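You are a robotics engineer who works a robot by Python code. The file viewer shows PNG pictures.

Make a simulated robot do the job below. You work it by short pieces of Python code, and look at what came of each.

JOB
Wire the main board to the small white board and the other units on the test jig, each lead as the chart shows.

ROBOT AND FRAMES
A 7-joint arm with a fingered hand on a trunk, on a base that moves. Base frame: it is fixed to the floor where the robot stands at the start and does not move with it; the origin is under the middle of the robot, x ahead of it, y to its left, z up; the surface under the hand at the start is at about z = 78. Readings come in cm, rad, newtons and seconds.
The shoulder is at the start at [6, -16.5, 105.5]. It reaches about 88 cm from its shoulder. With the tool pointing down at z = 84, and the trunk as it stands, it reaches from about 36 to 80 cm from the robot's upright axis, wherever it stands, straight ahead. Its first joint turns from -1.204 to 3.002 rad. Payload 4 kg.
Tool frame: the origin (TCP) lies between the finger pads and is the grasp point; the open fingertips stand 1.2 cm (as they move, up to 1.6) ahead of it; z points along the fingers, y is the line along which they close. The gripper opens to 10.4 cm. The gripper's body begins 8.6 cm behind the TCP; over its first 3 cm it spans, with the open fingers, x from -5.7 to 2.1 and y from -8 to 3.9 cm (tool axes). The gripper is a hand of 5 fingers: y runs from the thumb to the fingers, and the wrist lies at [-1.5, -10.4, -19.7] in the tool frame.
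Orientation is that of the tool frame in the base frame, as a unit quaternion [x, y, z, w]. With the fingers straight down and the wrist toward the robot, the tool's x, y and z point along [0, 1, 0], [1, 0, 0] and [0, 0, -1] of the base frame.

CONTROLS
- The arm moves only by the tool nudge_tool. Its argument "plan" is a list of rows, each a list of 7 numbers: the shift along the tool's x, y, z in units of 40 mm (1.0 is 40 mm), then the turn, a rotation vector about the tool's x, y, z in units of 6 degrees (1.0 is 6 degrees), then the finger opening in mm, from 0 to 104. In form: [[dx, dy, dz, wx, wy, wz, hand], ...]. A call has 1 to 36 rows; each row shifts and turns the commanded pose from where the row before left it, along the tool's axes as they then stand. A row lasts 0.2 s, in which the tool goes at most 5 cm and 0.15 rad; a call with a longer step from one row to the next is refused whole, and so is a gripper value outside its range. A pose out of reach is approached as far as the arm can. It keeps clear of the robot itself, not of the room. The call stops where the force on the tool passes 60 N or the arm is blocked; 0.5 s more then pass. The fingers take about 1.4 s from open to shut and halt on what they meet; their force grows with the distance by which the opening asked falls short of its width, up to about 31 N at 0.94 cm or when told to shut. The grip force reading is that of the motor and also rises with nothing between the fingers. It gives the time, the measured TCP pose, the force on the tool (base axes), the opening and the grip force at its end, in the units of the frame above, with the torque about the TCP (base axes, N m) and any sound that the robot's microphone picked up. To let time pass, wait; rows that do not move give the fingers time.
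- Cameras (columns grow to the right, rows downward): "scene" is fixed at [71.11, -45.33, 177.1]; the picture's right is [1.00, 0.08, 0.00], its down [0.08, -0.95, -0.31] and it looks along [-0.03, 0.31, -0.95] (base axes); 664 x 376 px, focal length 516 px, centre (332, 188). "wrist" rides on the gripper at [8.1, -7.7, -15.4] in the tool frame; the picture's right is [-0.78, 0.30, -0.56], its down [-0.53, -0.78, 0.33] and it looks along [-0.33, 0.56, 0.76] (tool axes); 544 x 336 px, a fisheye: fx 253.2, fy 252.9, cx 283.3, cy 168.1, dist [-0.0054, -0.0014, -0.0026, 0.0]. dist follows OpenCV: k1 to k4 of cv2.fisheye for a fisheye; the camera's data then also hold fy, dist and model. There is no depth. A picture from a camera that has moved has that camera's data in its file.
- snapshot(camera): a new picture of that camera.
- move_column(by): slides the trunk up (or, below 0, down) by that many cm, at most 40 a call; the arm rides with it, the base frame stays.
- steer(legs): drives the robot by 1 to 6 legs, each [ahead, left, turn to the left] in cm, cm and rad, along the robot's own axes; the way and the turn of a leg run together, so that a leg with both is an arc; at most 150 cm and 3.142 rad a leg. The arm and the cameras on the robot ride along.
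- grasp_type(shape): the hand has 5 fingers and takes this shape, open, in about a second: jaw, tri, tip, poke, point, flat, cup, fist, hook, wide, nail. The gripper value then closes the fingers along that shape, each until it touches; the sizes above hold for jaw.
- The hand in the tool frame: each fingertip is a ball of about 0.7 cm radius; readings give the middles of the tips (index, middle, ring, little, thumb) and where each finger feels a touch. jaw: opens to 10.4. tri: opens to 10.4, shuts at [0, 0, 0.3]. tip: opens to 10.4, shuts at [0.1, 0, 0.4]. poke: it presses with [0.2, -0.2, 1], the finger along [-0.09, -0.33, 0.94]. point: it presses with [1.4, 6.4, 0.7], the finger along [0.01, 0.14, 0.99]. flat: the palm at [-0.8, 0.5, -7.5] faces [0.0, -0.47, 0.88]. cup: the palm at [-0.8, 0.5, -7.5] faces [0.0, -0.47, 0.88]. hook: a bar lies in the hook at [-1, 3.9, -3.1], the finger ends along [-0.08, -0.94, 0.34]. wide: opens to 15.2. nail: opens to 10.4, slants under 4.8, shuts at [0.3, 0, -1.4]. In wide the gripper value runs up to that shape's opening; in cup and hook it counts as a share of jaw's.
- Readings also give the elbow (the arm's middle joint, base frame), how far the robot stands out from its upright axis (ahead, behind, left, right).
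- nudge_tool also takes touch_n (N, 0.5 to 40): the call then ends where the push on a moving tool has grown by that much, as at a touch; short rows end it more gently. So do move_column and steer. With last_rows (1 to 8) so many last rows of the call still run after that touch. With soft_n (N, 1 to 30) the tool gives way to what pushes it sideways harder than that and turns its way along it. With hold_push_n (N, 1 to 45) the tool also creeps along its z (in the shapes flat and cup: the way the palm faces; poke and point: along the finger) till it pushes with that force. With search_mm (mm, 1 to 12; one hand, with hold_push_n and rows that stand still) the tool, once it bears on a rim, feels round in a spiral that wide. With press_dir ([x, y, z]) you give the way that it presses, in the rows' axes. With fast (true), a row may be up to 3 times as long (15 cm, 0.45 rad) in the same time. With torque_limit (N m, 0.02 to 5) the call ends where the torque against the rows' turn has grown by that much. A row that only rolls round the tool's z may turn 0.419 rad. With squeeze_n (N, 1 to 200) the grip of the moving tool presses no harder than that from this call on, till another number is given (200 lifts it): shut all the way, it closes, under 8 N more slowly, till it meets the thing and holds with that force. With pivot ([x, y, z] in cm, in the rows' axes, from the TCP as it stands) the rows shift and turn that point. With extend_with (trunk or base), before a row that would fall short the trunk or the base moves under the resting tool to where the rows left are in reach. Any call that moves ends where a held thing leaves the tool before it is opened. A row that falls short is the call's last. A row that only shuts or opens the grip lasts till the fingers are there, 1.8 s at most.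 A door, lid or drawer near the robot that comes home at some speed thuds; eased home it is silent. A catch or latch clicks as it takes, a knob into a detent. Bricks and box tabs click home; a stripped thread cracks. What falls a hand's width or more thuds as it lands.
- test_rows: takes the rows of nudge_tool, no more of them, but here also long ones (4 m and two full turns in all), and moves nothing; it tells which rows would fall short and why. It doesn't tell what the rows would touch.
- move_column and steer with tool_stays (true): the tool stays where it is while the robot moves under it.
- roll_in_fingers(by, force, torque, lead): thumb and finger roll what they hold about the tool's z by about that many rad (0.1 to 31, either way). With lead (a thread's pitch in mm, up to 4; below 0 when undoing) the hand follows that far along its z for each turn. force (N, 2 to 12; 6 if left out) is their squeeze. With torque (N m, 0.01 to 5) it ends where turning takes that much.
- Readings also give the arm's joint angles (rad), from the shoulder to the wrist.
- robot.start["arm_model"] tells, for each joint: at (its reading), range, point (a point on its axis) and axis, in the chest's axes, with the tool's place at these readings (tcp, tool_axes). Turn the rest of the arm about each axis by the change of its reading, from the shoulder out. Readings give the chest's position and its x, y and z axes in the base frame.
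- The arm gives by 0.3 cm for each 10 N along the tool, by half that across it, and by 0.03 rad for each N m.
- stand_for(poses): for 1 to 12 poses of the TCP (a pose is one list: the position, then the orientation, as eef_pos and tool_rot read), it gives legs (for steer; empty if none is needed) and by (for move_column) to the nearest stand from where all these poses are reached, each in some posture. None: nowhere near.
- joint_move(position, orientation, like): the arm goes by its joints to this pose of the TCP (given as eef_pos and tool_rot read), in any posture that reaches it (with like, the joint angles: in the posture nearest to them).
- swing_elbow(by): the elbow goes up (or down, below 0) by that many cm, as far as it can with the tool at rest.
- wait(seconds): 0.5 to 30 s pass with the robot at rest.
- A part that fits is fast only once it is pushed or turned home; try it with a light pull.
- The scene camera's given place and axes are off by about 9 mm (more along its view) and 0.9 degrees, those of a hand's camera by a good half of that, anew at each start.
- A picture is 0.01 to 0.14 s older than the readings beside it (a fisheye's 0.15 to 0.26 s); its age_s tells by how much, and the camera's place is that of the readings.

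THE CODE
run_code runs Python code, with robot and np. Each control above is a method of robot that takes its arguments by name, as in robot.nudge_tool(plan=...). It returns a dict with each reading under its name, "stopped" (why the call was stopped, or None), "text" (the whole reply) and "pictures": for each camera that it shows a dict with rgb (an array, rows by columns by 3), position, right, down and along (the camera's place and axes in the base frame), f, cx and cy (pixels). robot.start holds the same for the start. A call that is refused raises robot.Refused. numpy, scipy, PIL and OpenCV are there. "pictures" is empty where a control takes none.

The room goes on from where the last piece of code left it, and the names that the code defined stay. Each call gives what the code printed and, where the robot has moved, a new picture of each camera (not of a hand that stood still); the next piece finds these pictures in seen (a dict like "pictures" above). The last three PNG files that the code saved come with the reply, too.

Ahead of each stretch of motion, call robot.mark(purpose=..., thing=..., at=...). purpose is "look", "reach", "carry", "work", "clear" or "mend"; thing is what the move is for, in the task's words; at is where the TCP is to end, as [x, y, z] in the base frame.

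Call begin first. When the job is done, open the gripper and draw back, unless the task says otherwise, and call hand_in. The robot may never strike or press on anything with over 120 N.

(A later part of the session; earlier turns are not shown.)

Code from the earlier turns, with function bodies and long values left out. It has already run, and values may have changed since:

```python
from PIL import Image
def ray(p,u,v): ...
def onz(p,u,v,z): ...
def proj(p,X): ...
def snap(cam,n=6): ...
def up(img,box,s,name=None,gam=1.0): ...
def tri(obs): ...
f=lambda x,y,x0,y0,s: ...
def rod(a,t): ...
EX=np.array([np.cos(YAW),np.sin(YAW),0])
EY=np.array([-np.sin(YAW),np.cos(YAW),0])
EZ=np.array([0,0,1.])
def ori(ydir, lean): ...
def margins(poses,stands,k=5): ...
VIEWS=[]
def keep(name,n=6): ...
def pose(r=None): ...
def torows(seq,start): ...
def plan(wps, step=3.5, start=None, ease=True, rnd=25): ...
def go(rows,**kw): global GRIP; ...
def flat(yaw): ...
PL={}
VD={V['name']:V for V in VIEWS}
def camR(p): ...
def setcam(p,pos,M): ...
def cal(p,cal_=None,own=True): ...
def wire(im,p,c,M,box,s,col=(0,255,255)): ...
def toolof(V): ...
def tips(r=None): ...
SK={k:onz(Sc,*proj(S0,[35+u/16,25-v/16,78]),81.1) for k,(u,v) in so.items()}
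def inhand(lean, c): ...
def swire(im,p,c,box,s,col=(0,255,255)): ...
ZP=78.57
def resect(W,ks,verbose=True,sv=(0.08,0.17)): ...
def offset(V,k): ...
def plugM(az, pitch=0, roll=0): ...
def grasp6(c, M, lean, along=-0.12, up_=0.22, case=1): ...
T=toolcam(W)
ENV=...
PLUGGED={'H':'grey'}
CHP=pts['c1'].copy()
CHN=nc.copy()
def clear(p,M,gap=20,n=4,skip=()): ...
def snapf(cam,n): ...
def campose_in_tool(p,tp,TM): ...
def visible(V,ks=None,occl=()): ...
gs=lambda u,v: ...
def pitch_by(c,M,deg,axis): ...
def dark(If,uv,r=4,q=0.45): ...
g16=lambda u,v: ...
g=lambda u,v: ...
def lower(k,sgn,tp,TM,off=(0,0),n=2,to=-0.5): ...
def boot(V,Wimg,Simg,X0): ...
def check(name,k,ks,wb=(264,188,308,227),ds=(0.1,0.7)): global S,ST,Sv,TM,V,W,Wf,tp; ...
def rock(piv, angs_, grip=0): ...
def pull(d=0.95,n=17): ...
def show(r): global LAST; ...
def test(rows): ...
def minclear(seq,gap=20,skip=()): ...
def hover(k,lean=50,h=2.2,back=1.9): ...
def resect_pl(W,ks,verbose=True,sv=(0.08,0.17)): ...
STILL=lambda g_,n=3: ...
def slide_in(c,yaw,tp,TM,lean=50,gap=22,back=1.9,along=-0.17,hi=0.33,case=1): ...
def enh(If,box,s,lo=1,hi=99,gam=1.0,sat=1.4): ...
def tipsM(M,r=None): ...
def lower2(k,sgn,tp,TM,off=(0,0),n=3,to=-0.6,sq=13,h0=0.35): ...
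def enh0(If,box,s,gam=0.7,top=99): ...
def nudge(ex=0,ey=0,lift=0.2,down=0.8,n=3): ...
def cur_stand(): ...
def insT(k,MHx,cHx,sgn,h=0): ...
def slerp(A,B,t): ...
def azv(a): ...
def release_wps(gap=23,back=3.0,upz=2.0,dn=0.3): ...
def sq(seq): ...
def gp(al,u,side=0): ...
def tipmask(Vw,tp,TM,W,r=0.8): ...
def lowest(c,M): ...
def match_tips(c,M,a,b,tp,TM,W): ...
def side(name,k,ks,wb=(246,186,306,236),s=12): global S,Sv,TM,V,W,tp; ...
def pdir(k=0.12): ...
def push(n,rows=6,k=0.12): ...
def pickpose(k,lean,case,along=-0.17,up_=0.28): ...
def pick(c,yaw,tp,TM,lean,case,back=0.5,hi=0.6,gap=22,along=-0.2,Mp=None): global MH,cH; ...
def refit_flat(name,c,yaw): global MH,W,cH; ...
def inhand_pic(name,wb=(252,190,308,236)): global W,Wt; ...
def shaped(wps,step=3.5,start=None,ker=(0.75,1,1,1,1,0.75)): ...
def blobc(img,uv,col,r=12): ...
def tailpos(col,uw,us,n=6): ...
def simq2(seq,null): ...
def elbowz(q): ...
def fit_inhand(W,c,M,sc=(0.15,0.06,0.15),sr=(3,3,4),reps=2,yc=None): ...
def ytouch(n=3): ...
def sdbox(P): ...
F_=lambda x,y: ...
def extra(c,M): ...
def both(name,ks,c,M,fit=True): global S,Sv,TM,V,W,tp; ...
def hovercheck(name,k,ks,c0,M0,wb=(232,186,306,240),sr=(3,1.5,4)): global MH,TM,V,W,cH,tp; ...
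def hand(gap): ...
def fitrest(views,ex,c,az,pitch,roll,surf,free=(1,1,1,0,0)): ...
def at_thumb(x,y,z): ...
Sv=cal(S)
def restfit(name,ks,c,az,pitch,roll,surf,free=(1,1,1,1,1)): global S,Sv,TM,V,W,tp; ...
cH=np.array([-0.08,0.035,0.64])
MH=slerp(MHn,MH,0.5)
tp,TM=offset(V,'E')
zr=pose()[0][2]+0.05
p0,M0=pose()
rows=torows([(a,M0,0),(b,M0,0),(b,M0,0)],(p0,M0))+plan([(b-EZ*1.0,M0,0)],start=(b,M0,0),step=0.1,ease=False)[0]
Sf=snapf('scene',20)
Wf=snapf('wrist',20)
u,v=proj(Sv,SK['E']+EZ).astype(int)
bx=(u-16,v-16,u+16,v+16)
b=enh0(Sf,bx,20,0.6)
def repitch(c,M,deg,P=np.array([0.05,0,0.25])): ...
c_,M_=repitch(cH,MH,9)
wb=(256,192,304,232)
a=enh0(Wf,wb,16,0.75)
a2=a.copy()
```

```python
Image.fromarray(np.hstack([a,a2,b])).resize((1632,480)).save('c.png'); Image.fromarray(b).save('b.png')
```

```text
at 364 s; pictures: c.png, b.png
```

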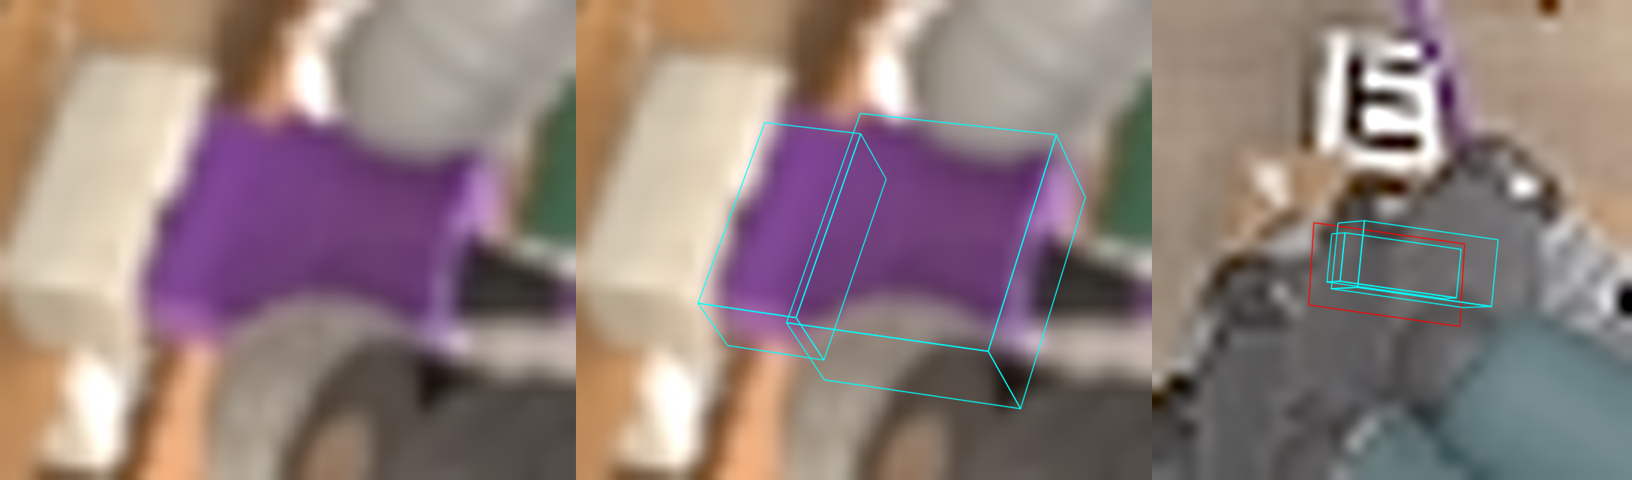

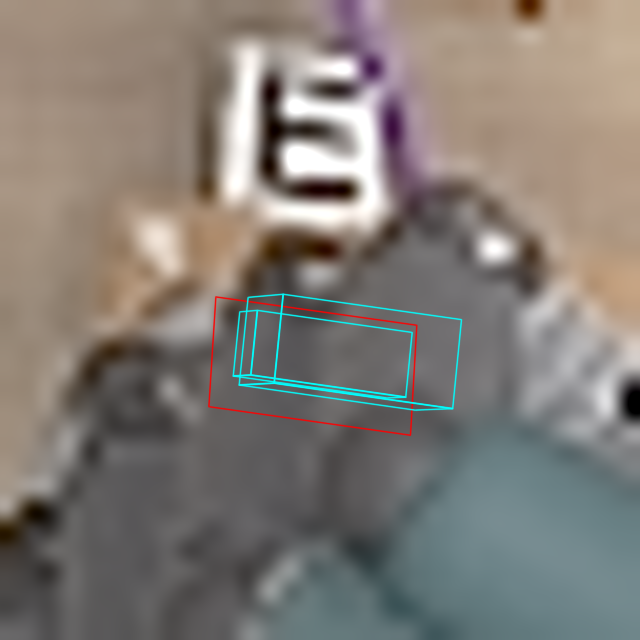

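```python
p0,M0=pose(); go(plan([(p0+EZ*0.55,M0,0)],step=0.3,ease=False)[0]+STILL(0,3)); tips()
W=keep('p26',10); Wf=snapf('wrist',16); V=resect(W,['F','D']); tp,TM=toolof(V)
wb=(250,192,304,232); s=15; a=enh0(Wf,wb,s,0.75); a2=a.copy(); c_,M_=repitch(cH,MH,4); wire(a2,T,c_,M_,wb,s); swire(a2,V,SK['E'],wb,s,(255,0,0))
a3=enh0(VD['p22']['rgb'],wb,s,0.75); a4=enh0([v for v in VIEWS if v.get('name')=='p21'][-1]['rgb'],wb,s,0.75)
Image.fromarray(np.vstack([np.hstack([a,a2]),np.hstack([a3,a4])])).save('c.png')
```

```text
t 364.9 p [93.7, -26.09, 83.41] F [-0.8, -0.3, 0.4] grip 11.6 q [-0.58, 0.5, 0.82, 1.68, 1.72, -1.34, -2.47]  
tips [0.13, 1.29, 0.28] [0.07, -1.33, 0.19] touch [[0.11, 0.85, 0.31], None, None, None, [0.09, -0.83, 0.19]]
resect  F(-1.3,-0.3|15) D(0.0,0.0|15) 
  x [ 0.04  0.01  0.01  0.02 -0.03 -0.22] res [0.3 0.3]
at 365 s; pictures: scene, wrist, c.png
```

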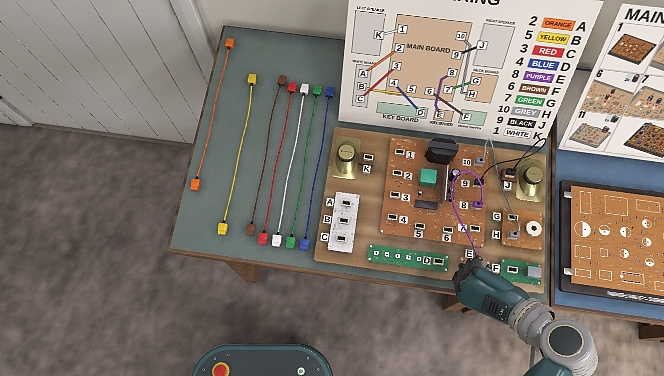

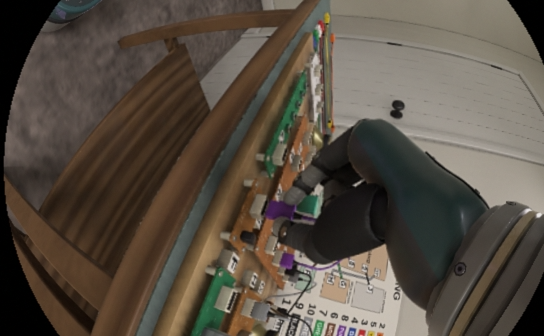

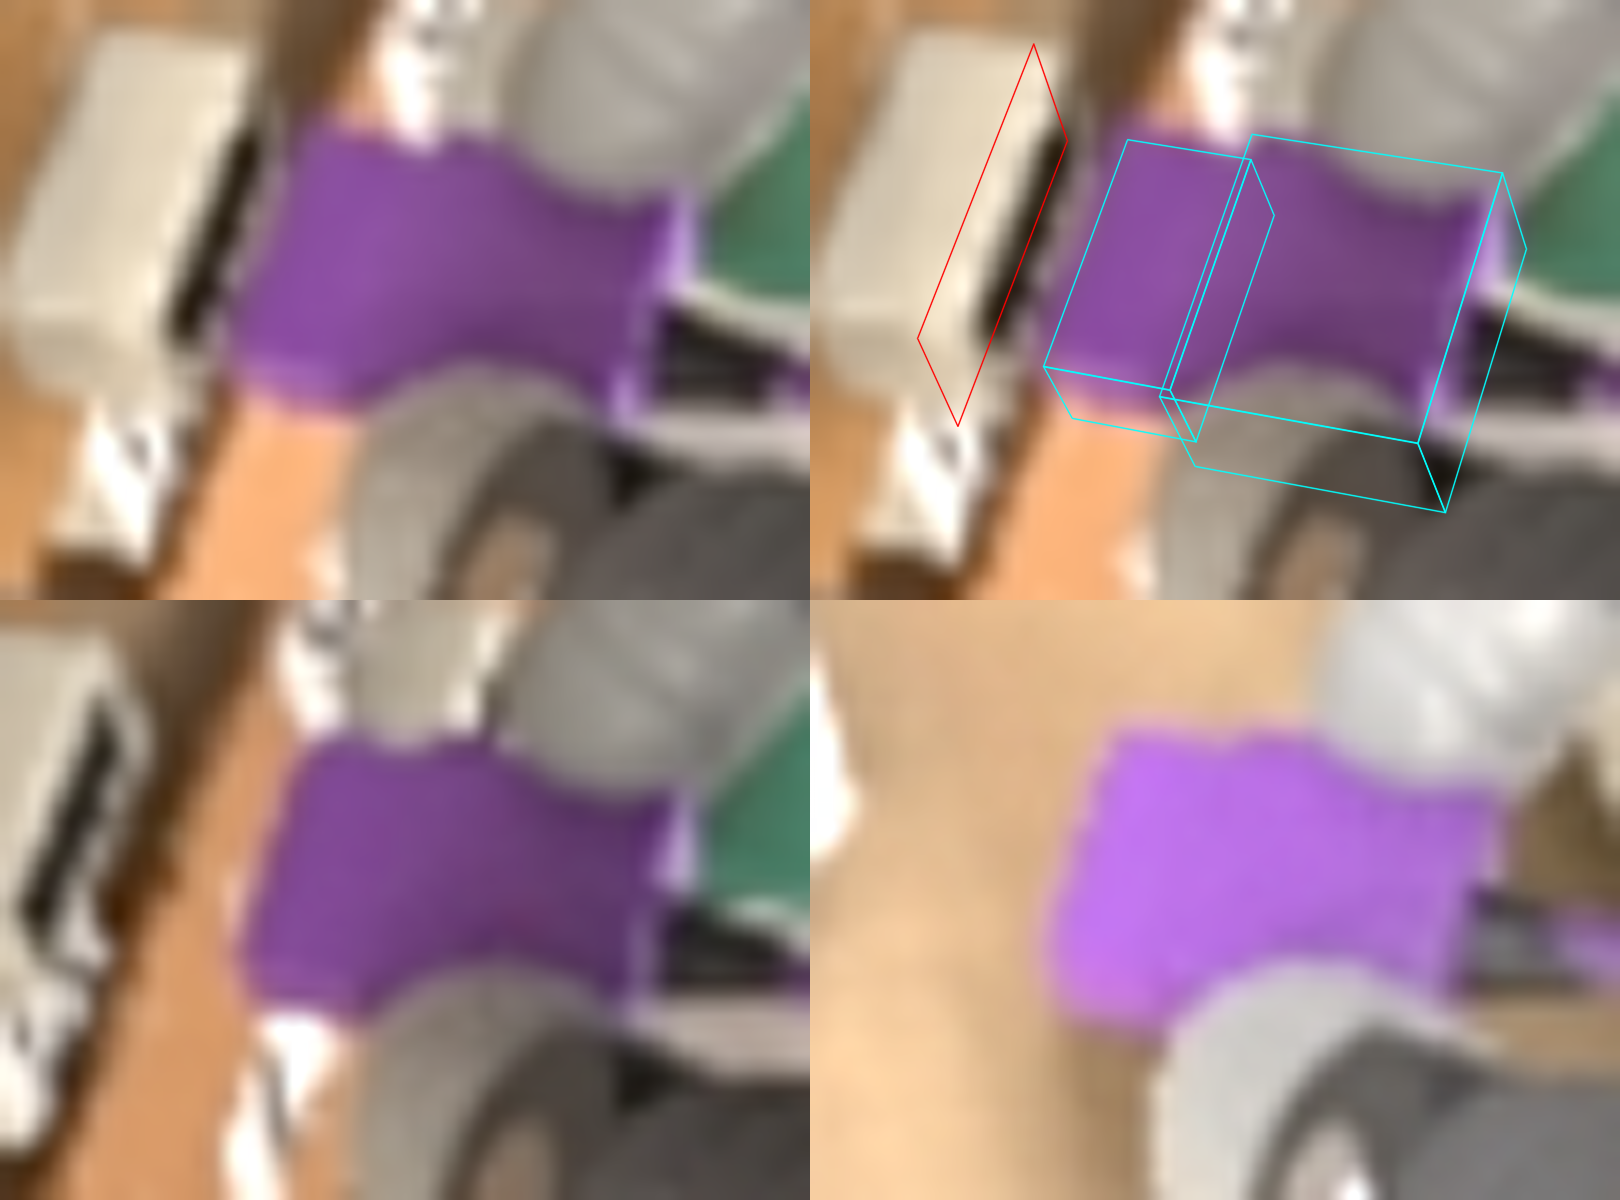

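```python
V=resect(W,['F','D']); 
# shift the camera so the slot seen in this picture matches
obsE=np.array(f(215,240,250,192,15)); print('slot - model px',obsE-proj(V,SK['E']))
m=obsE-proj(V,SK['E']); d=V['position']-SK['E']; dist=np.linalg.norm(d)
V=setcam(V,V['position']-(V['right']*m[0]+V['down']*m[1])*dist/V['f']*0.8,camR(V)); print(obsE-proj(V,SK['E']))
tp,TM=offset(V,'E')
```

```text
resect  F(-1.3,-0.3|15) D(0.0,0.0|15) 
  x [ 0.04  0.01  0.01  0.02 -0.03 -0.22] res [0.3 0.3]
slot - model px [2.   0.32]
[0.4  0.05]
nose tip - socket (ex,ey,z): 0.08 -0.02 0.44  nose lean x 0.2 y 0.6 yaw 0.2  tool-reading [ 0.   -0.01 -0.08]
at 365 s; pictures: none, as the robot has not moved
```

```python
p0,M0=pose(); b=p0-EX*0.11+EY*0.04
rows=torows([(b,M0,0),(b,M0,0)],(p0,M0))+plan([(b-EZ*1.1,M0,0)],start=(b,M0,0),step=0.1,ease=False)[0]
r=go(rows,touch_n=3); print('depth %.2f'%(pose()[0][2]-zr))
r=push(8,6,0.05)
if pose()[0][2]-zr<-0.38: r=push(13,8,0.05)
tips(); side('p27','E',['F','D'])
```

```text
t 367.5 p [93.62, -26.13, 82.83] F [-0.6, -0.4, 2.3] grip 12.0 q [-0.57, 0.5, 0.81, 1.67, 1.71, -1.33, -2.48]  STOP stopped in row 11: the force on the tool changed by as much 
depth -0.05
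t 368.9 p [93.59, -26.19, 82.62] F [0.5, -1.5, 6.8] grip 11.5 q [-0.57, 0.49, 0.81, 1.67, 1.71, -1.33, -2.48]  
push 8: depth -0.26 moved ex -0.03 ey -0.06 tq [0.03, 0.0, -0.01]
tips [0.13, 1.29, 0.28] [-0.03, -1.36, 0.18] touch [[0.06, 0.82, 0.35], None, None, None, [0.07, -0.77, 0.17]]
nose tip - socket (ex,ey,z): -0.05 -0.09 -0.33  nose lean x 0.1 y 0.2 yaw -0.3  tool-reading [-0.02  0.04 -0.07]
at 369 s; pictures: scene, wrist, a.png
```

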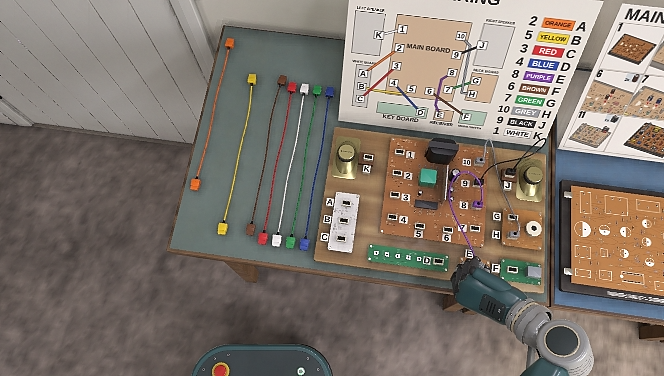

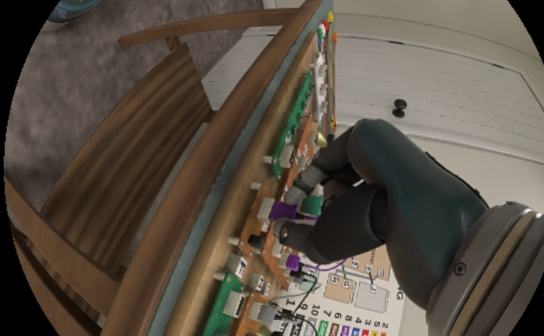

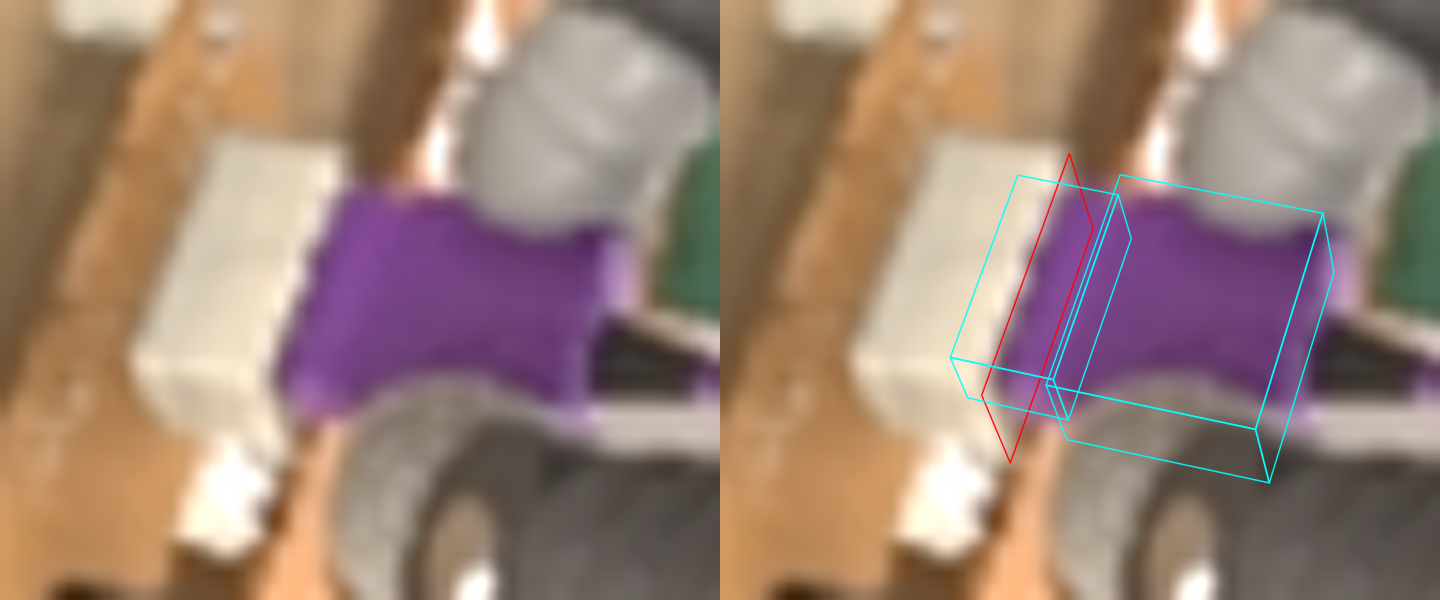

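```python
p0,M0=pose(); r=go(torows([(p0+EY*0.06,M0,0),(p0+EY*0.12,M0,0)],(p0,M0))+[[0]*7]*7,hold_push_n=13,press_dir=pdir(0.1)); print('depth %.2f'%(pose()[0][2]-zr))
tips(); side('p28','E',['F','D'])
```

```text
t 371.0 p [93.6, -26.03, 82.1] F [0.9, -4.0, 9.6] grip 12.4 q [-0.56, 0.49, 0.79, 1.65, 1.7, -1.32, -2.49] ['heard: snap'] 
depth -0.78
tips [0.13, 1.29, 0.28] [-0.05, -1.18, 0.18] touch [[0.01, 0.91, 0.27], None, None, None, [0.07, -0.76, 0.16]]
nose tip - socket (ex,ey,z): -0.05 0.06 -0.86  nose lean x 0.1 y 0.6 yaw -0.3  tool-reading [-0.03  0.02 -0.07]
at 371 s; pictures: scene, wrist, a.png
```

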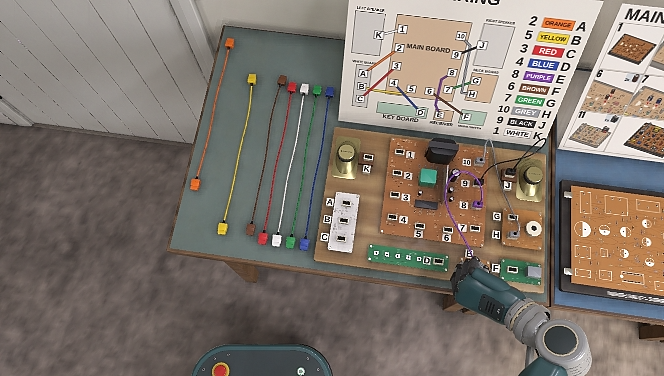

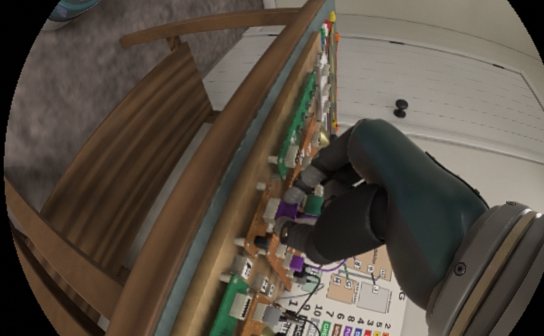

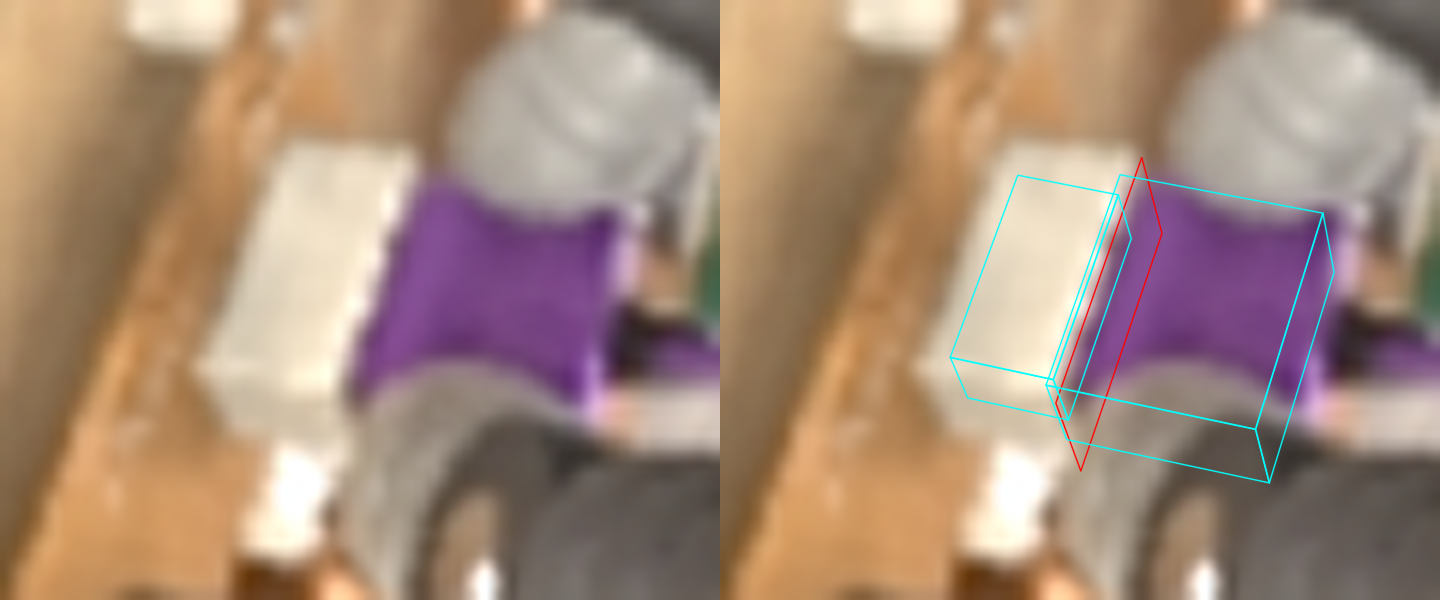

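```python
robot.mark(purpose='work',thing='light pull on purple plug in socket E',at=list(map(float,pose()[0]+EZ*0.3)))
r=pull(1.1,17); PLUGGED['E']='purple'
import itertools,time
t0=time.time()
stands=[(x,y,h,z) for x in (30,40,51,62,75) for y in (-56,-63) for h in (1.2,1.659,2.1) for z in (105,115,125)]
combos=[(az_,l) for az_ in (150,180,210,240,267) for l in (30,42)]
ps=[grasp6(np.array([57,-21,ZP]),plugM(az_),l,-0.2,0.28,1) for az_,l in combos]
Mg=margins(ps,stands,5); m0=margins(ps,[cur_stand()],12)[0]
for j,cb in enumerate(combos):
    o=np.argsort(-Mg[:,j])[:3]; print(cb,'here %.2f'%m0[j],[(stands[i],round(Mg[i,j],2)) for i in o])
print(time.time()-t0)
```

```text
t 373.0 p [93.63, -25.97, 82.47] F [0.2, 0.6, -7.9] grip 11.6 q [-0.57, 0.49, 0.8, 1.67, 1.7, -1.33, -2.47]  
rose 0.37 []
(150, 30) here 0.82 [((51, -63, 1.659, 125), np.float64(0.9)), ((51, -56, 1.2, 125), np.float64(0.89)), ((30, -56, 1.659, 125), np.float64(0.89))]
(150, 42) here 0.83 [((40, -63, 1.659, 125), np.float64(0.96)), ((30, -56, 2.1, 125), np.float64(0.91)), ((51, -63, 1.2, 115), np.float64(0.9))]
(180, 30) here 0.72 [((62, -63, 2.1, 125), np.float64(0.91)), ((30, -56, 2.1, 125), np.float64(0.9)), ((75, -63, 2.1, 125), np.float64(0.89))]
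(180, 42) here 0.72 [((40, -56, 2.1, 125), np.float64(0.87)), ((75, -63, 2.1, 125), np.float64(0.86)), ((51, -56, 1.659, 125), np.float64(0.83))]
(210, 30) here 0.45 [((30, -56, 2.1, 115), np.float64(0.69)), ((51, -56, 2.1, 125), np.float64(0.68)), ((62, -56, 2.1, 125), np.float64(0.64))]
(210, 42) here 0.39 [((75, -56, 2.1, 115), np.float64(0.73)), ((62, -56, 2.1, 115), np.float64(0.63)), ((75, -56, 2.1, 105), np.float64(0.63))]
(240, 30) here 0.28 [((30, -56, 2.1, 125), np.float64(0.53)), ((62, -56, 2.1, 125), np.float64(0.42)), ((40, -56, 2.1, 125), np.float64(0.4))]
(240, 42) here 0.20 [((30, -56, 2.1, 115), np.float64(0.46)), ((75, -56, 2.1, 115), np.float64(0.41)), ((30, -56, 2.1, 125), np.float64(0.4))]
(267, 30) here 0.08 [((40, -63, 2.1, 125), np.float64(0.34)), ((51, -63, 2.1, 125), np.float64(0.33)), ((30, -63, 2.1, 125), np.float64(0.33))]
(267, 42) here 0.17 [((30, -56, 2.1, 105), np.float64(0.42)), ((30, -56, 2.1, 125), np.float64(0.29)), ((51, -56, 2.1, 125), np.float64(0.28))]
2.05167555809021
at 373 s; pictures: scene, wrist
```

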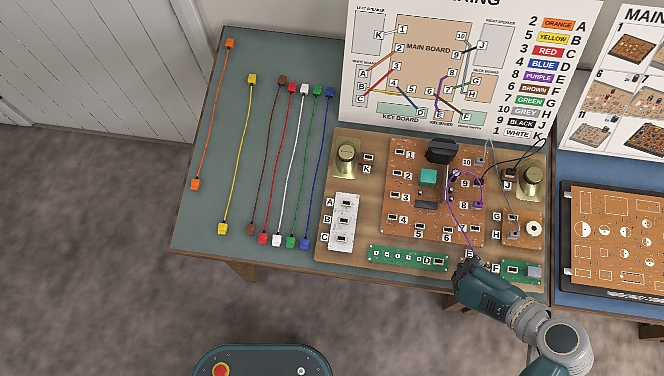

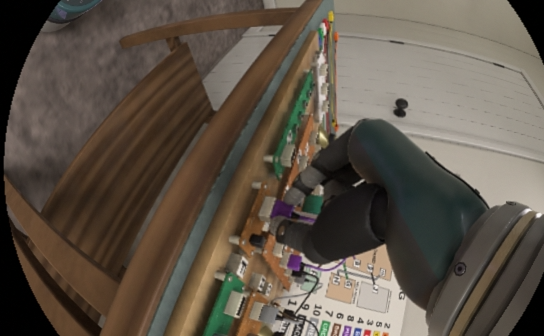

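```python
MH1=inhand(50,[0,0,0])[1]; cH1=np.array([0.13,0,0.55])
MH2=rod(EZ,np.pi)@inhand(48,[0,0,0])[1]; cH2=np.array([0.15,0,0.52])
ks=['G','7','6','F','4','D','3','C','5','B','2','A','1','K']
for k in ks: print(k,'back',clear(*insT(k,MH1,cH1,-1,-0.9),17,4,skip=('S'+k,)))
stands=[cur_stand(),(51,-56,1.659,124),(60,-56,1.659,124),(60,-56,1.659,112),(70,-56,1.659,124),(70,-56,1.659,112),(80,-57,1.659,118),(60,-56,1.4,118),(70,-57,1.9,118)]
ps=[insT(k,MH1,cH1,-1) for k in ks]+[pickpose(k,50,1) for k in('green_f','blue_f','red_f','yellow_f','orange_f')]+[(np.array([x,-33,z]),ori(-EX,42)) for x,z in((100,68),(90,62),(78,64),(70,60))]+[(np.array([x,-31,108]),ori(-EX,l)) for x,l in((70,0),(85,0),(100,0),(85,25))]
names=ks+['g_f','b_f','r_f','y_f','o_f','air100','air90','air78','air70','hi70','hi85','hi100','hi85/25']
Mg=margins(ps,stands,10)
print(stands)
for n,row in zip(names,Mg.T): print('%7s'%n,np.round(row,2))
```

```text
G back [(0.34, 'neckb', 'nail'), (0.45, 'neck', 'thbtip'), (0.48, 'PJ', 'lit'), (1.3, 'SJ', 'litK')]
7 back [(-0.06, 'P8', 'rng'), (0.34, 'main', 'nail'), (0.88, 'P9', 'lit'), (1.39, 'jig', 'nail')]
6 back [(-0.84, 'hs', 'lit'), (0.34, 'main', 'nail'), (0.97, 'cap1', 'lit'), (1.07, 'cap2', 'lit')]
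F back [(-0.34, 'PH', 'lit'), (0.24, 'Fsw', 'thbtip'), (0.34, 'Fb', 'nail'), (0.79, 'SH', 'litK')]
4 back [(0.34, 'main', 'nail'), (1.39, 'jig', 'nail'), (1.44, 'S3', 'rng'), (1.64, 'fly', 'palm')]
D back [(0.34, 'keyb', 'nail'), (0.9, 'S5', 'litK'), (1.24, 'main', 'litK'), (1.33, 'S6', 'lit')]
3 back [(0.34, 'main', 'nail'), (1.39, 'jig', 'nail'), (1.44, 'S2', 'rng'), (1.48, 'fly', 'palm')]
C back [(0.34, 'whiteb', 'nail'), (0.9, 'SA', 'litK'), (1.39, 'jig', 'nail'), (1.64, 'SB', 'rng')]
5 back [(0.34, 'main', 'nail'), (0.6, 'cap3', 'litK'), (0.87, 'green', 'lit'), (1.39, 'jig', 'nail')]
B back [(0.34, 'whiteb', 'nail'), (1.39, 'jig', 'nail'), (1.63, 'SA', 'rng'), (2.53, 'SC', 'idxtip')]
2 back [(0.25, 'chart', 'wrist'), (0.34, 'main', 'nail'), (0.4, 'fly', 'thb'), (1.28, 'green', 'thb')]
A back [(0.34, 'whiteb', 'nail'), (0.9, 'spkL', 'lit'), (1.03, 'coneL', 'litK'), (1.39, 'jig', 'nail')]
1 back [(-3.73, 'chart', 'wrist'), (0.34, 'main', 'nail'), (0.69, 'fly', 'thb'), (1.39, 'jig', 'nail')]
K back [(-1.95, 'chart', 'wrist'), (0.17, 'spkL', 'idx'), (0.39, 'Kb', 'nail'), (0.78, 'coneL', 'idxtip')]
[(51.02, -60.81, 1.659, 124.85), (51, -56, 1.659, 124), (60, -56, 1.659, 124), (60, -56, 1.659, 112), (70, -56, 1.659, 124), (70, -56, 1.659, 112), (80, -57, 1.659, 118), (60, -56, 1.4, 118), (70, -57, 1.9, 118)]
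      G [-1.   -1.    0.03  0.05  0.39  0.31  0.54 -1.    0.3 ]
      7 [-1.    0.15  0.37  0.28  0.51  0.46  0.69  0.29  0.56]
      6 [0.16 0.26 0.51 0.37 0.53 0.54 0.63 0.31 0.69]
      F [-1.    0.1   0.41  0.18  0.58  0.41  0.63  0.21  0.34]
      4 [0.41 0.44 0.48 0.52 0.72 0.62 0.62 0.55 0.77]
      D [0.32 0.48 0.64 0.47 0.7  0.64 0.7  0.36 0.6 ]
      3 [0.15 0.35 0.58 0.42 0.74 0.66 0.7  0.34 0.75]
      C [0.53 0.76 0.75 0.64 0.8  0.65 0.68 0.63 0.67]
      5 [0.26 0.42 0.48 0.46 0.74 0.61 0.73 0.52 0.8 ]
      B [0.5  0.72 0.84 0.65 0.65 0.73 0.65 0.69 0.76]
      2 [-1.    0.24  0.38  0.42  0.58  0.6   0.71  0.29  0.64]
      A [0.51 0.6  0.74 0.56 0.73 0.65 0.71 0.57 0.66]
      1 [-1.   -1.    0.09  0.3   0.41  0.45  0.53 -1.    0.54]
      K [-1.    0.16  0.36  0.45  0.59  0.62  0.65  0.28  0.65]
    g_f [1.1  1.09 1.05 0.84 0.84 0.91 0.62 0.81 0.92]
    b_f [1.04 1.13 1.1  0.83 0.91 0.89 0.7  0.85 0.89]
    r_f [0.99 0.95 0.94 0.89 0.7  0.81 0.47 0.68 1.01]
    y_f [0.85 0.96 0.74 0.85 0.46 0.58 0.17 0.47 0.73]
    o_f [-1.    0.57  0.17  0.5  -1.    0.05 -1.   -1.    0.41]
 air100 [0.95 0.9  1.08 0.44 0.8  0.45 0.45 0.88 0.67]
  air90 [0.99 0.68 0.79 0.63 0.9  0.45 0.58 0.83 0.68]
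  air78 [0.84 0.93 0.79 0.35 0.52 0.28 0.53 0.57 0.5 ]
  air70 [1.04 0.97 0.9  0.43 0.8  0.44 0.77 0.67 0.65]
   hi70 [ 0.11 -1.   -1.    0.02 -1.    0.03  0.08  0.03 -1.  ]
   hi85 [ 0.45  0.35  0.11  0.24 -1.    0.07 -1.    0.23 -1.  ]
  hi100 [0.36 0.43 0.44 0.32 0.24 0.36 0.07 0.51 0.28]
hi85/25 [ 0.26  0.2  -1.    0.06 -1.   -1.   -1.    0.01 -1.  ]
at 373 s; pictures: none, as the robot has not moved
```

```python
S=snap('scene',10); Sv=cal(S)
V8=resect(VD['p9'],['7','6','E'],False); V20=resect(VD['k20'],['J','G','7'],False)
bs=(470,165,545,250); b1=(170,250,320,336); b2=(170,50,290,210)
A=up(Sv['rgb'],bs,8,None,0.8); B=up(V8['rgb'],b1,6,None,0.7); C=up(V20['rgb'],b2,4.25,None,0.7)
o=np.zeros((680,600+900+510,3),np.uint8); o[:A.shape[0],:600]=A; o[:B.shape[0],600:1500]=B; o[:C.shape[0],1500:1500+C.shape[1]]=C[:680]
Image.fromarray(o).save('a.png')
Image.fromarray(up(VD['p22']['rgb'],(0,0,400,336),3,None,0.6)).save('b.png')
```

```text
at 373 s; pictures: b.png
```

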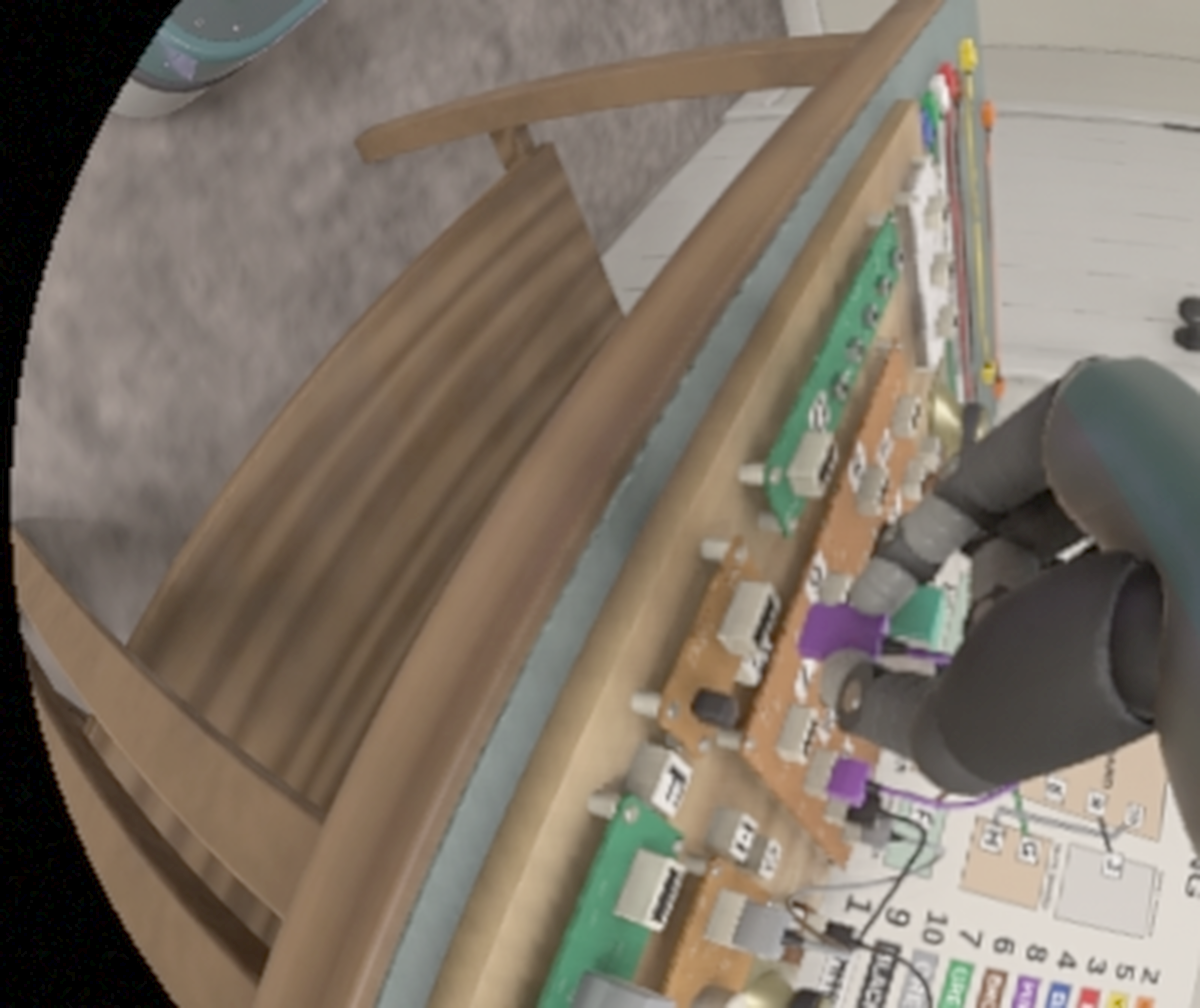

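```python
V22=resect(VD['p22'],['E','F','D'],False)
for uv in ((560,600),(530,600),(700,365),(672,365),(385,985),(350,975)): print(uv,np.round(onz(V22,*f(*uv,0,0,3),78.15),1))
def ony(V_,u,v,ey):
    d=ray(V_,u,v); o=V_['position']; return o+d*(ey-o@EY)/(d@EY)
e0=onz(V22,*f(530,600,0,0,3),78.15); eyE=e0@EY; print('edge ey',eyE)
for uv in ((440,590),(620,320),(325,822),(283,915)): print(uv,np.round(ony(V22,*f(*uv,0,0,3),eyE),1),np.round(ony(V22,*f(*uv,0,0,3),eyE+3),1))
for uv in ((200,255),(300,275),(440,290),(520,303)): print(np.round(onz(Sv,*uv,78.15),1))
Image.fromarray(o).resize((1809,612)).save('a.png')
```

```text
(560, 600) [ 96.1 -30.2  78.2]
(530, 600) [ 96.6 -31.1  78.2]
(700, 365) [ 88.  -29.4  78.2]
(672, 365) [ 89.  -30.5  78.2]
(385, 985) [105.6 -30.7  78.2]
(350, 975) [105.5 -31.8  78.2]
edge ey -25.485465725579015
(440, 590) [ 97.  -31.1  75.4] [ 96.  -28.1  72. ]
(620, 320) [ 87.3 -30.6  75.5] [ 83.9 -27.4  72.1]
(325, 822) [103.1 -31.5  75.6] [103.6 -28.5  72.2]
(283, 915) [105.5 -31.6  75.5] [106.7 -28.7  72.1]
[ 43.1 -27.4  78.2]
[ 62.6 -29.6  78.2]
[ 88.9 -30.2  78.2]
[103.7 -31.3  78.2]
at 373 s; pictures: a.png
```

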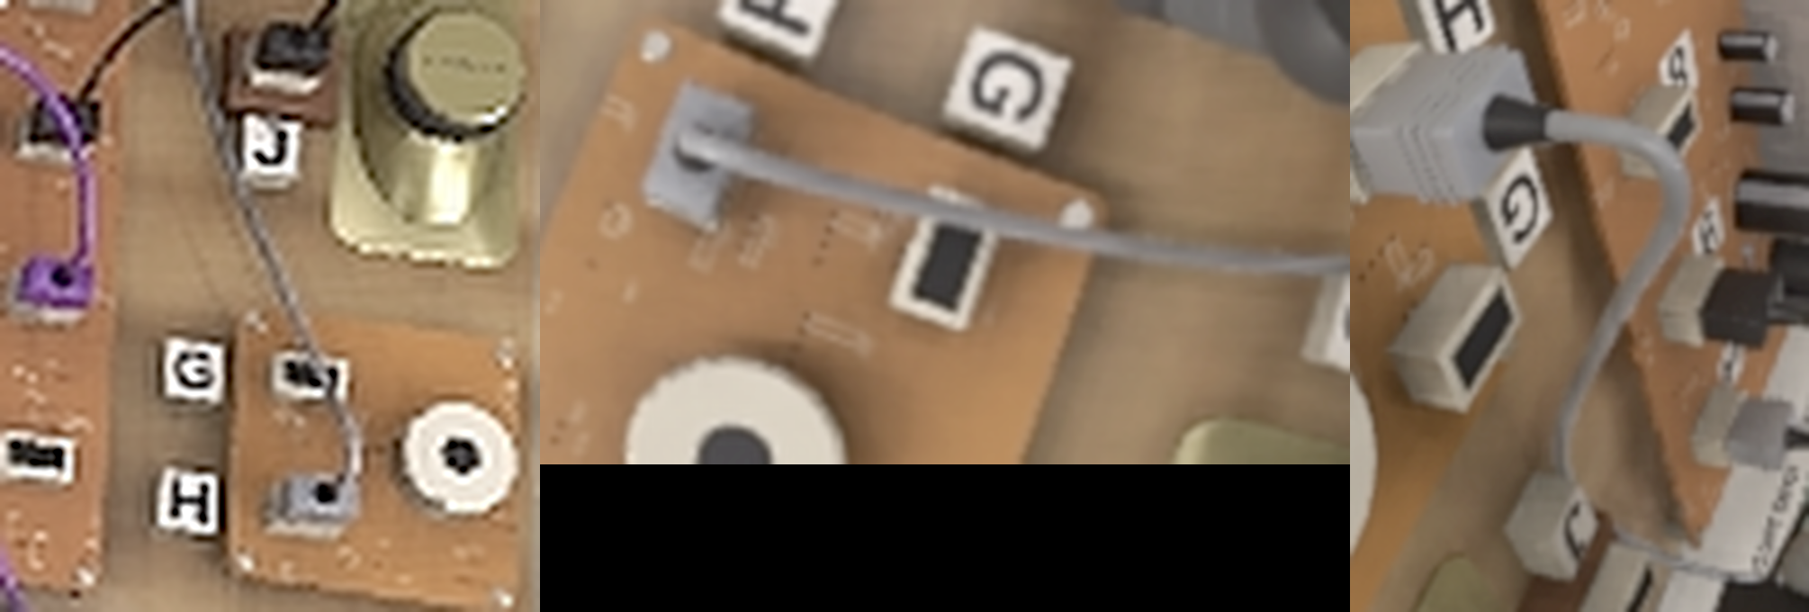

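```python
def curve3(VA,ptsA,VB,ptsB):
    B=np.array(ptsB,float); t=np.linspace(0,len(B)-1,200); B=np.c_[np.interp(t,range(len(B)),B[:,0]),np.interp(t,range(len(B)),B[:,1])]; out=[]
    for a in ptsA:
        rs=[tri([(VA,*a),(VB,*b)]) for b in B]; X,res=min(rs,key=lambda r:np.abs(r[1]).sum()); out.append(X); print(np.round(X,2),np.ravel(res))
    return out
pa=[f(x-540,y,170,250,5.4) for x,y in ((760,163),(830,182),(900,200),(960,213),(1050,235),(1200,258))]
pb=[f(x-1350,y,170,50,3.825) for x,y in ((1545,122),(1620,130),(1655,150),(1672,185),(1668,220),(1640,275),(1605,335),(1575,400),(1563,450))]
GC=curve3(V8,pa,V20,pb); print(SK['G'])
```

```text
[101.68 -18.22  84.41] [-0.  -0.  -0.   0.1]
[101.59 -17.4   83.96] [ 0.  0.  0. -0.]
[101.48 -16.54  83.43] [-0.  -0.1 -0.   0.1]
[101.37 -15.75  82.92] [ 0.  0.  0. -0.]
[101.24 -14.48  82.16] [ 0.   0.1  0.  -0.1]
[100.88 -12.12  80.9 ] [-0. -0. -0.  0.]
[101.78 -15.67  81.1 ]
at 373 s; pictures: none, as the robot has not moved
```

```python
for k in ('green_f','blue_f','white_f','red_f'):
    for dz in (0,-10,-18):
        print(k,dz,[(l,)+clear(*grasp6(PL[k]['c'],flat(PL[k]['yaw']+np.radians(dz)),l,-0.2,0.3,1),20,2,skip=('table',))[0] for l in (42,46,50,53)])
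for l in (42,46,50,53):
    Mx=inhand(l,[0,0,0])[1]; print(l,[(k,)+clear(*insT(k,Mx,cH1,-1,-0.9),17,3,skip=('S'+k,'neckb','Fb','main','whiteb','jig','neck','Fsw'))[0] for k in('G','F','4','3','5','A')])
```

```text
green_f 0 [(42, -0.65, 'chart', 'thb'), (46, -0.58, 'chart', 'thb'), (50, 0.27, 'chart', 'thb'), (53, -0.16, 'coneL', 'cam')]
green_f -10 [(42, 2.63, 'spkL', 'cam'), (46, 2.21, 'coneL', 'cam'), (50, 1.42, 'coneL', 'cam'), (53, 0.65, 'jig', 'cam')]
green_f -18 [(42, 3.7, 'jig', 'thb'), (46, 3.21, 'jig', 'cam'), (50, 2.09, 'jig', 'cam'), (53, 1.3, 'jig', 'cam')]
blue_f 0 [(42, -5.25, 'chart', 'nail'), (46, -5.24, 'chart', 'nail'), (50, -5.22, 'chart', 'nail'), (53, -5.2, 'chart', 'nail')]
blue_f -10 [(42, -4.96, 'chart', 'nail'), (46, -4.95, 'chart', 'nail'), (50, -4.93, 'chart', 'nail'), (53, -4.92, 'chart', 'nail')]
blue_f -18 [(42, -4.73, 'chart', 'nail'), (46, -4.71, 'chart', 'nail'), (50, -4.7, 'chart', 'nail'), (53, -4.68, 'chart', 'nail')]
white_f 0 [(42, 1.84, 'spkL', 'cam'), (46, 1.16, 'spkL', 'cam'), (50, 0.64, 'coneL', 'cam'), (53, -0.05, 'coneL', 'cam')]
white_f -10 [(42, 3.98, 'spkL', 'cam'), (46, 3.19, 'jig', 'cam'), (50, 2.05, 'jig', 'cam'), (53, 1.23, 'jig', 'cam')]
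white_f -18 [(42, 5.25, 'jig', 'thb'), (46, 4.61, 'jig', 'cam'), (50, 3.81, 'jig', 'cam'), (53, 3.3, 'jig', 'cam')]
red_f 0 [(42, 3.15, 'spkL', 'cam'), (46, 2.66, 'spkL', 'cam'), (50, 1.81, 'jig', 'cam'), (53, 0.91, 'jig', 'cam')]
red_f -10 [(42, 5.51, 'jig', 'cam'), (46, 4.59, 'jig', 'cam'), (50, 3.75, 'jig', 'cam'), (53, 3.21, 'jig', 'cam')]
red_f -18 [(42, 7.3, 'jig', 'cam'), (46, 6.64, 'jig', 'cam'), (50, 6.07, 'jig', 'cam'), (53, 5.73, 'jig', 'cam')]
42 [('G', -0.6, 'PJ', 'lit'), ('F', -0.87, 'PH', 'lit'), ('4', 0.05, 'fly', 'palm'), ('3', 0.33, 'fly', 'palm'), ('5', -0.18, 'cap3', 'lit'), ('A', -0.16, 'spkL', 'lit')]
46 [('G', -0.08, 'PJ', 'lit'), ('F', -0.75, 'PH', 'lit'), ('4', 0.81, 'fly', 'palm'), ('3', 0.83, 'fly', 'palm'), ('5', 0.29, 'cap3', 'lit'), ('A', 0.38, 'spkL', 'lit')]
50 [('G', 0.48, 'PJ', 'lit'), ('F', -0.34, 'PH', 'lit'), ('4', 1.44, 'S3', 'rng'), ('3', 1.44, 'S2', 'rng'), ('5', 0.6, 'cap3', 'litK'), ('A', 0.9, 'spkL', 'lit')]
53 [('G', 0.81, 'PJ', 'lit'), ('F', 0.01, 'PH', 'lit'), ('4', 1.7, 'S3', 'rng'), ('3', 1.66, 'ic', 'thbtip'), ('5', 0.84, 'cap3', 'litK'), ('A', 1.25, 'spkL', 'lit')]
at 373 s; pictures: none, as the robot has not moved
```

```python
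print(CHP,CHN)
CH0=np.array([67.0,2.75,78.15]); CHU=np.cross(CHN,EX); CHU*=np.sign(CHU[2]); CHU/=np.linalg.norm(CHU)
ENV.update({'Glab':((98.6,-15.5),(0.8,0.8),80.35),'Hlab':((98.4,-19.1),(0.8,0.8),80.35)})
def clear(p,M,gap=20,n=4,skip=()):
    C,Rr,N=hand(gap); Pw=p+C@M.T; out=[]; tipm=np.char.endswith(N,'tip')|(N=='nail')
    E=dict(ENV); E.update({'P'+k:(tuple(SK[k][:2]),(0.8,0.4),82.45) for k in PLUGGED}); E.update({'b'+k:(tuple(SK[k][:2]),(0.2,0.2),83.2) for k in PLUGGED})
    for k,(c,h,top) in E.items():
        if k in skip: continue
        D=Pw-[c[0],c[1],top]; q=np.c_[np.abs(D@EX)-h[0],np.abs(D@EY)-h[1],D[:,2]]
        if k=='table': q=np.c_[np.abs(D@EX)-h[0],-25.5-Pw@EY,np.abs(D[:,2]+1.35)-1.35]
        elif k!='nextb': q[:,2]=np.maximum(q[:,2],78-Pw[:,2])
        d=np.linalg.norm(np.maximum(q,0),axis=1)+np.minimum(q.max(1),0)-Rr
        if k in('table','jig','main'): d=np.where(tipm,9,d)
        i=d.argmin(); out.append((round(float(d[i]),2),k,str(N[i])))
    D=Pw-CH0; q=np.c_[-(D@EX),-(D@CHU),np.abs((Pw-CHP)@CHN+0.4)-0.4]; d=np.linalg.norm(np.maximum(q,0),axis=1)+np.minimum(q.max(1),0)-Rr
    i=d.argmin(); out.append((round(float(d[i]),2),'chart',str(N[i])))
    D=Pw-[105,-26.5,0]; q=np.c_[np.abs(D@EX)-2.2,np.abs(D@EY)-2.2,Pw[:,2]-76]; d=np.linalg.norm(np.maximum(q,0),axis=1)+np.minimum(q.max(1),0)-Rr; i=d.argmin(); out.append((round(float(d[i]),2),'leg',str(N[i])))
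    return sorted(out)[:n]
PL['green_f']['c']=np.array([62.0,9.23,ZP]); kf='green_f'
Mtool=flat(PL[kf]['yaw']+np.radians(-6))
pg,Mg=grasp6(PL[kf]['c'],Mtool,50,-0.2,0.28,1); print(clear(pg,Mg,22,4))
ph=pg-azv(87)*1.9+EZ*2.0; print(clear(ph,Mg,22,3),clear(ph-EZ*1.9,Mg,22,3))
rows0,st,w=release_wps(dn=0.3)
wps=w+[((86,-28,89),st[1],23),((70,-14,92),slerp(st[1],Mg,0.5),23),(ph+[-0.3,-2,5],Mg,22),(ph,Mg,22)]
rows,seq=plan(wps,step=4,start=st); o=sq(seq); mc=minclear(seq[2:],23); print(mc)
if min(x[2] for x in o)>0.1 and mc[0]>0.8 and test(rows0+rows):
    robot.mark(purpose='clear',thing='purple plug in socket E',at=list(map(float,w[0][0])))
    go(rows0+rows[:3])
    robot.mark(purpose='reach',thing='green lead first plug',at=list(map(float,ph)))
    go(rows[3:]+STILL(22,2))
```

```text
[77.73 12.91 97.04] [-0.05 -0.88  0.47]
[(0.38, 'table', 'thb'), (0.93, 'coneL', 'cam'), (1.23, 'chart', 'thb'), (1.4, 'spkL', 'cam')]
[(1.92, 'chart', 'thb'), (2.38, 'table', 'thb'), (2.68, 'whiteb', 'cam')] [(0.48, 'table', 'thb'), (0.87, 'whiteb', 'cam'), (1.68, 'chart', 'thb')]
n 18 min margin 0.29 at 8 [-0.33  0.39  0.39  2.22  1.12 -1.16 -1.73] end 0.68 [ 0.33  0.27 -0.16  1.35  0.87 -0.74 -1.77] err 0.00
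(1.89, 'chart', 'thb', 15)
t 375.0 p [89.57, -28.12, 86.9] F [-0.9, -0.4, 0.3] grip 0.0 q [-0.68, 0.42, 0.87, 1.92, 1.7, -1.32, -2.33]  
t 378.9 p [61.72, 6.77, 81.33] F [-0.1, -0.6, -1.1] grip 0.1 q [0.31, 0.22, -0.08, 1.39, 0.83, -0.8, -1.82]
at 379 s; pictures: scene, wrist
```

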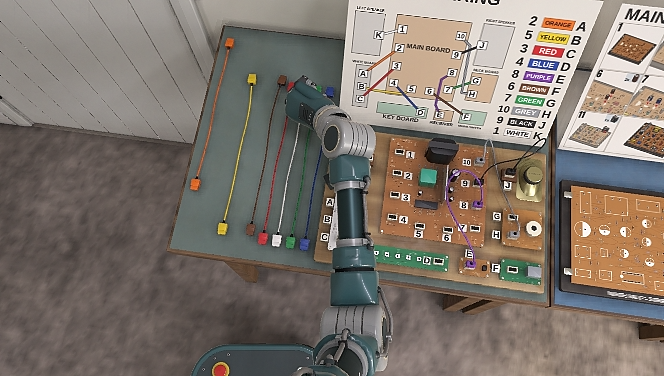

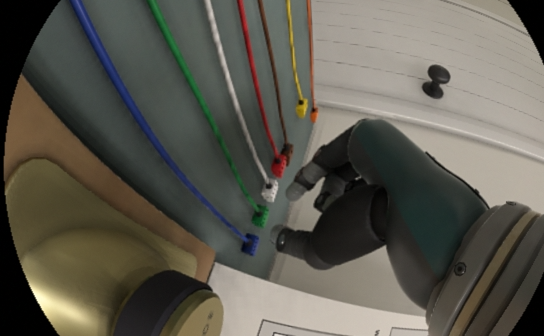

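```python
W=keep('g1',8); V=resect_pl(W,['green_f','blue_f','white_f','red_f']); tp,TM=toolof(V); print(tp-pose()[0],tp-ph)
wb=(236,146,306,262); s=7; im=enh0(W['rgb'],wb,s,0.7)
for k in ('green_f','blue_f','white_f','red_f'): wire(im,V,PL[k]['c'],flat(PL[k]['yaw']),wb,s)
Image.fromarray(im).save('a.png')
```

```text
resect  green_f(-0.3,0.3|7) blue_f(-0.5,0.6|7) white_f(-0.0,0.7|10) red_f(-0.1,0.2|11) 
  x [ 0.01 -0.02  0.02  0.04  0.01 -0.04] res [0.2 0.2 0.4 0.2]
[-0.05  0.01  0.  ] [-0.12 -0.08  0.2 ]
at 379 s; pictures: a.png
```

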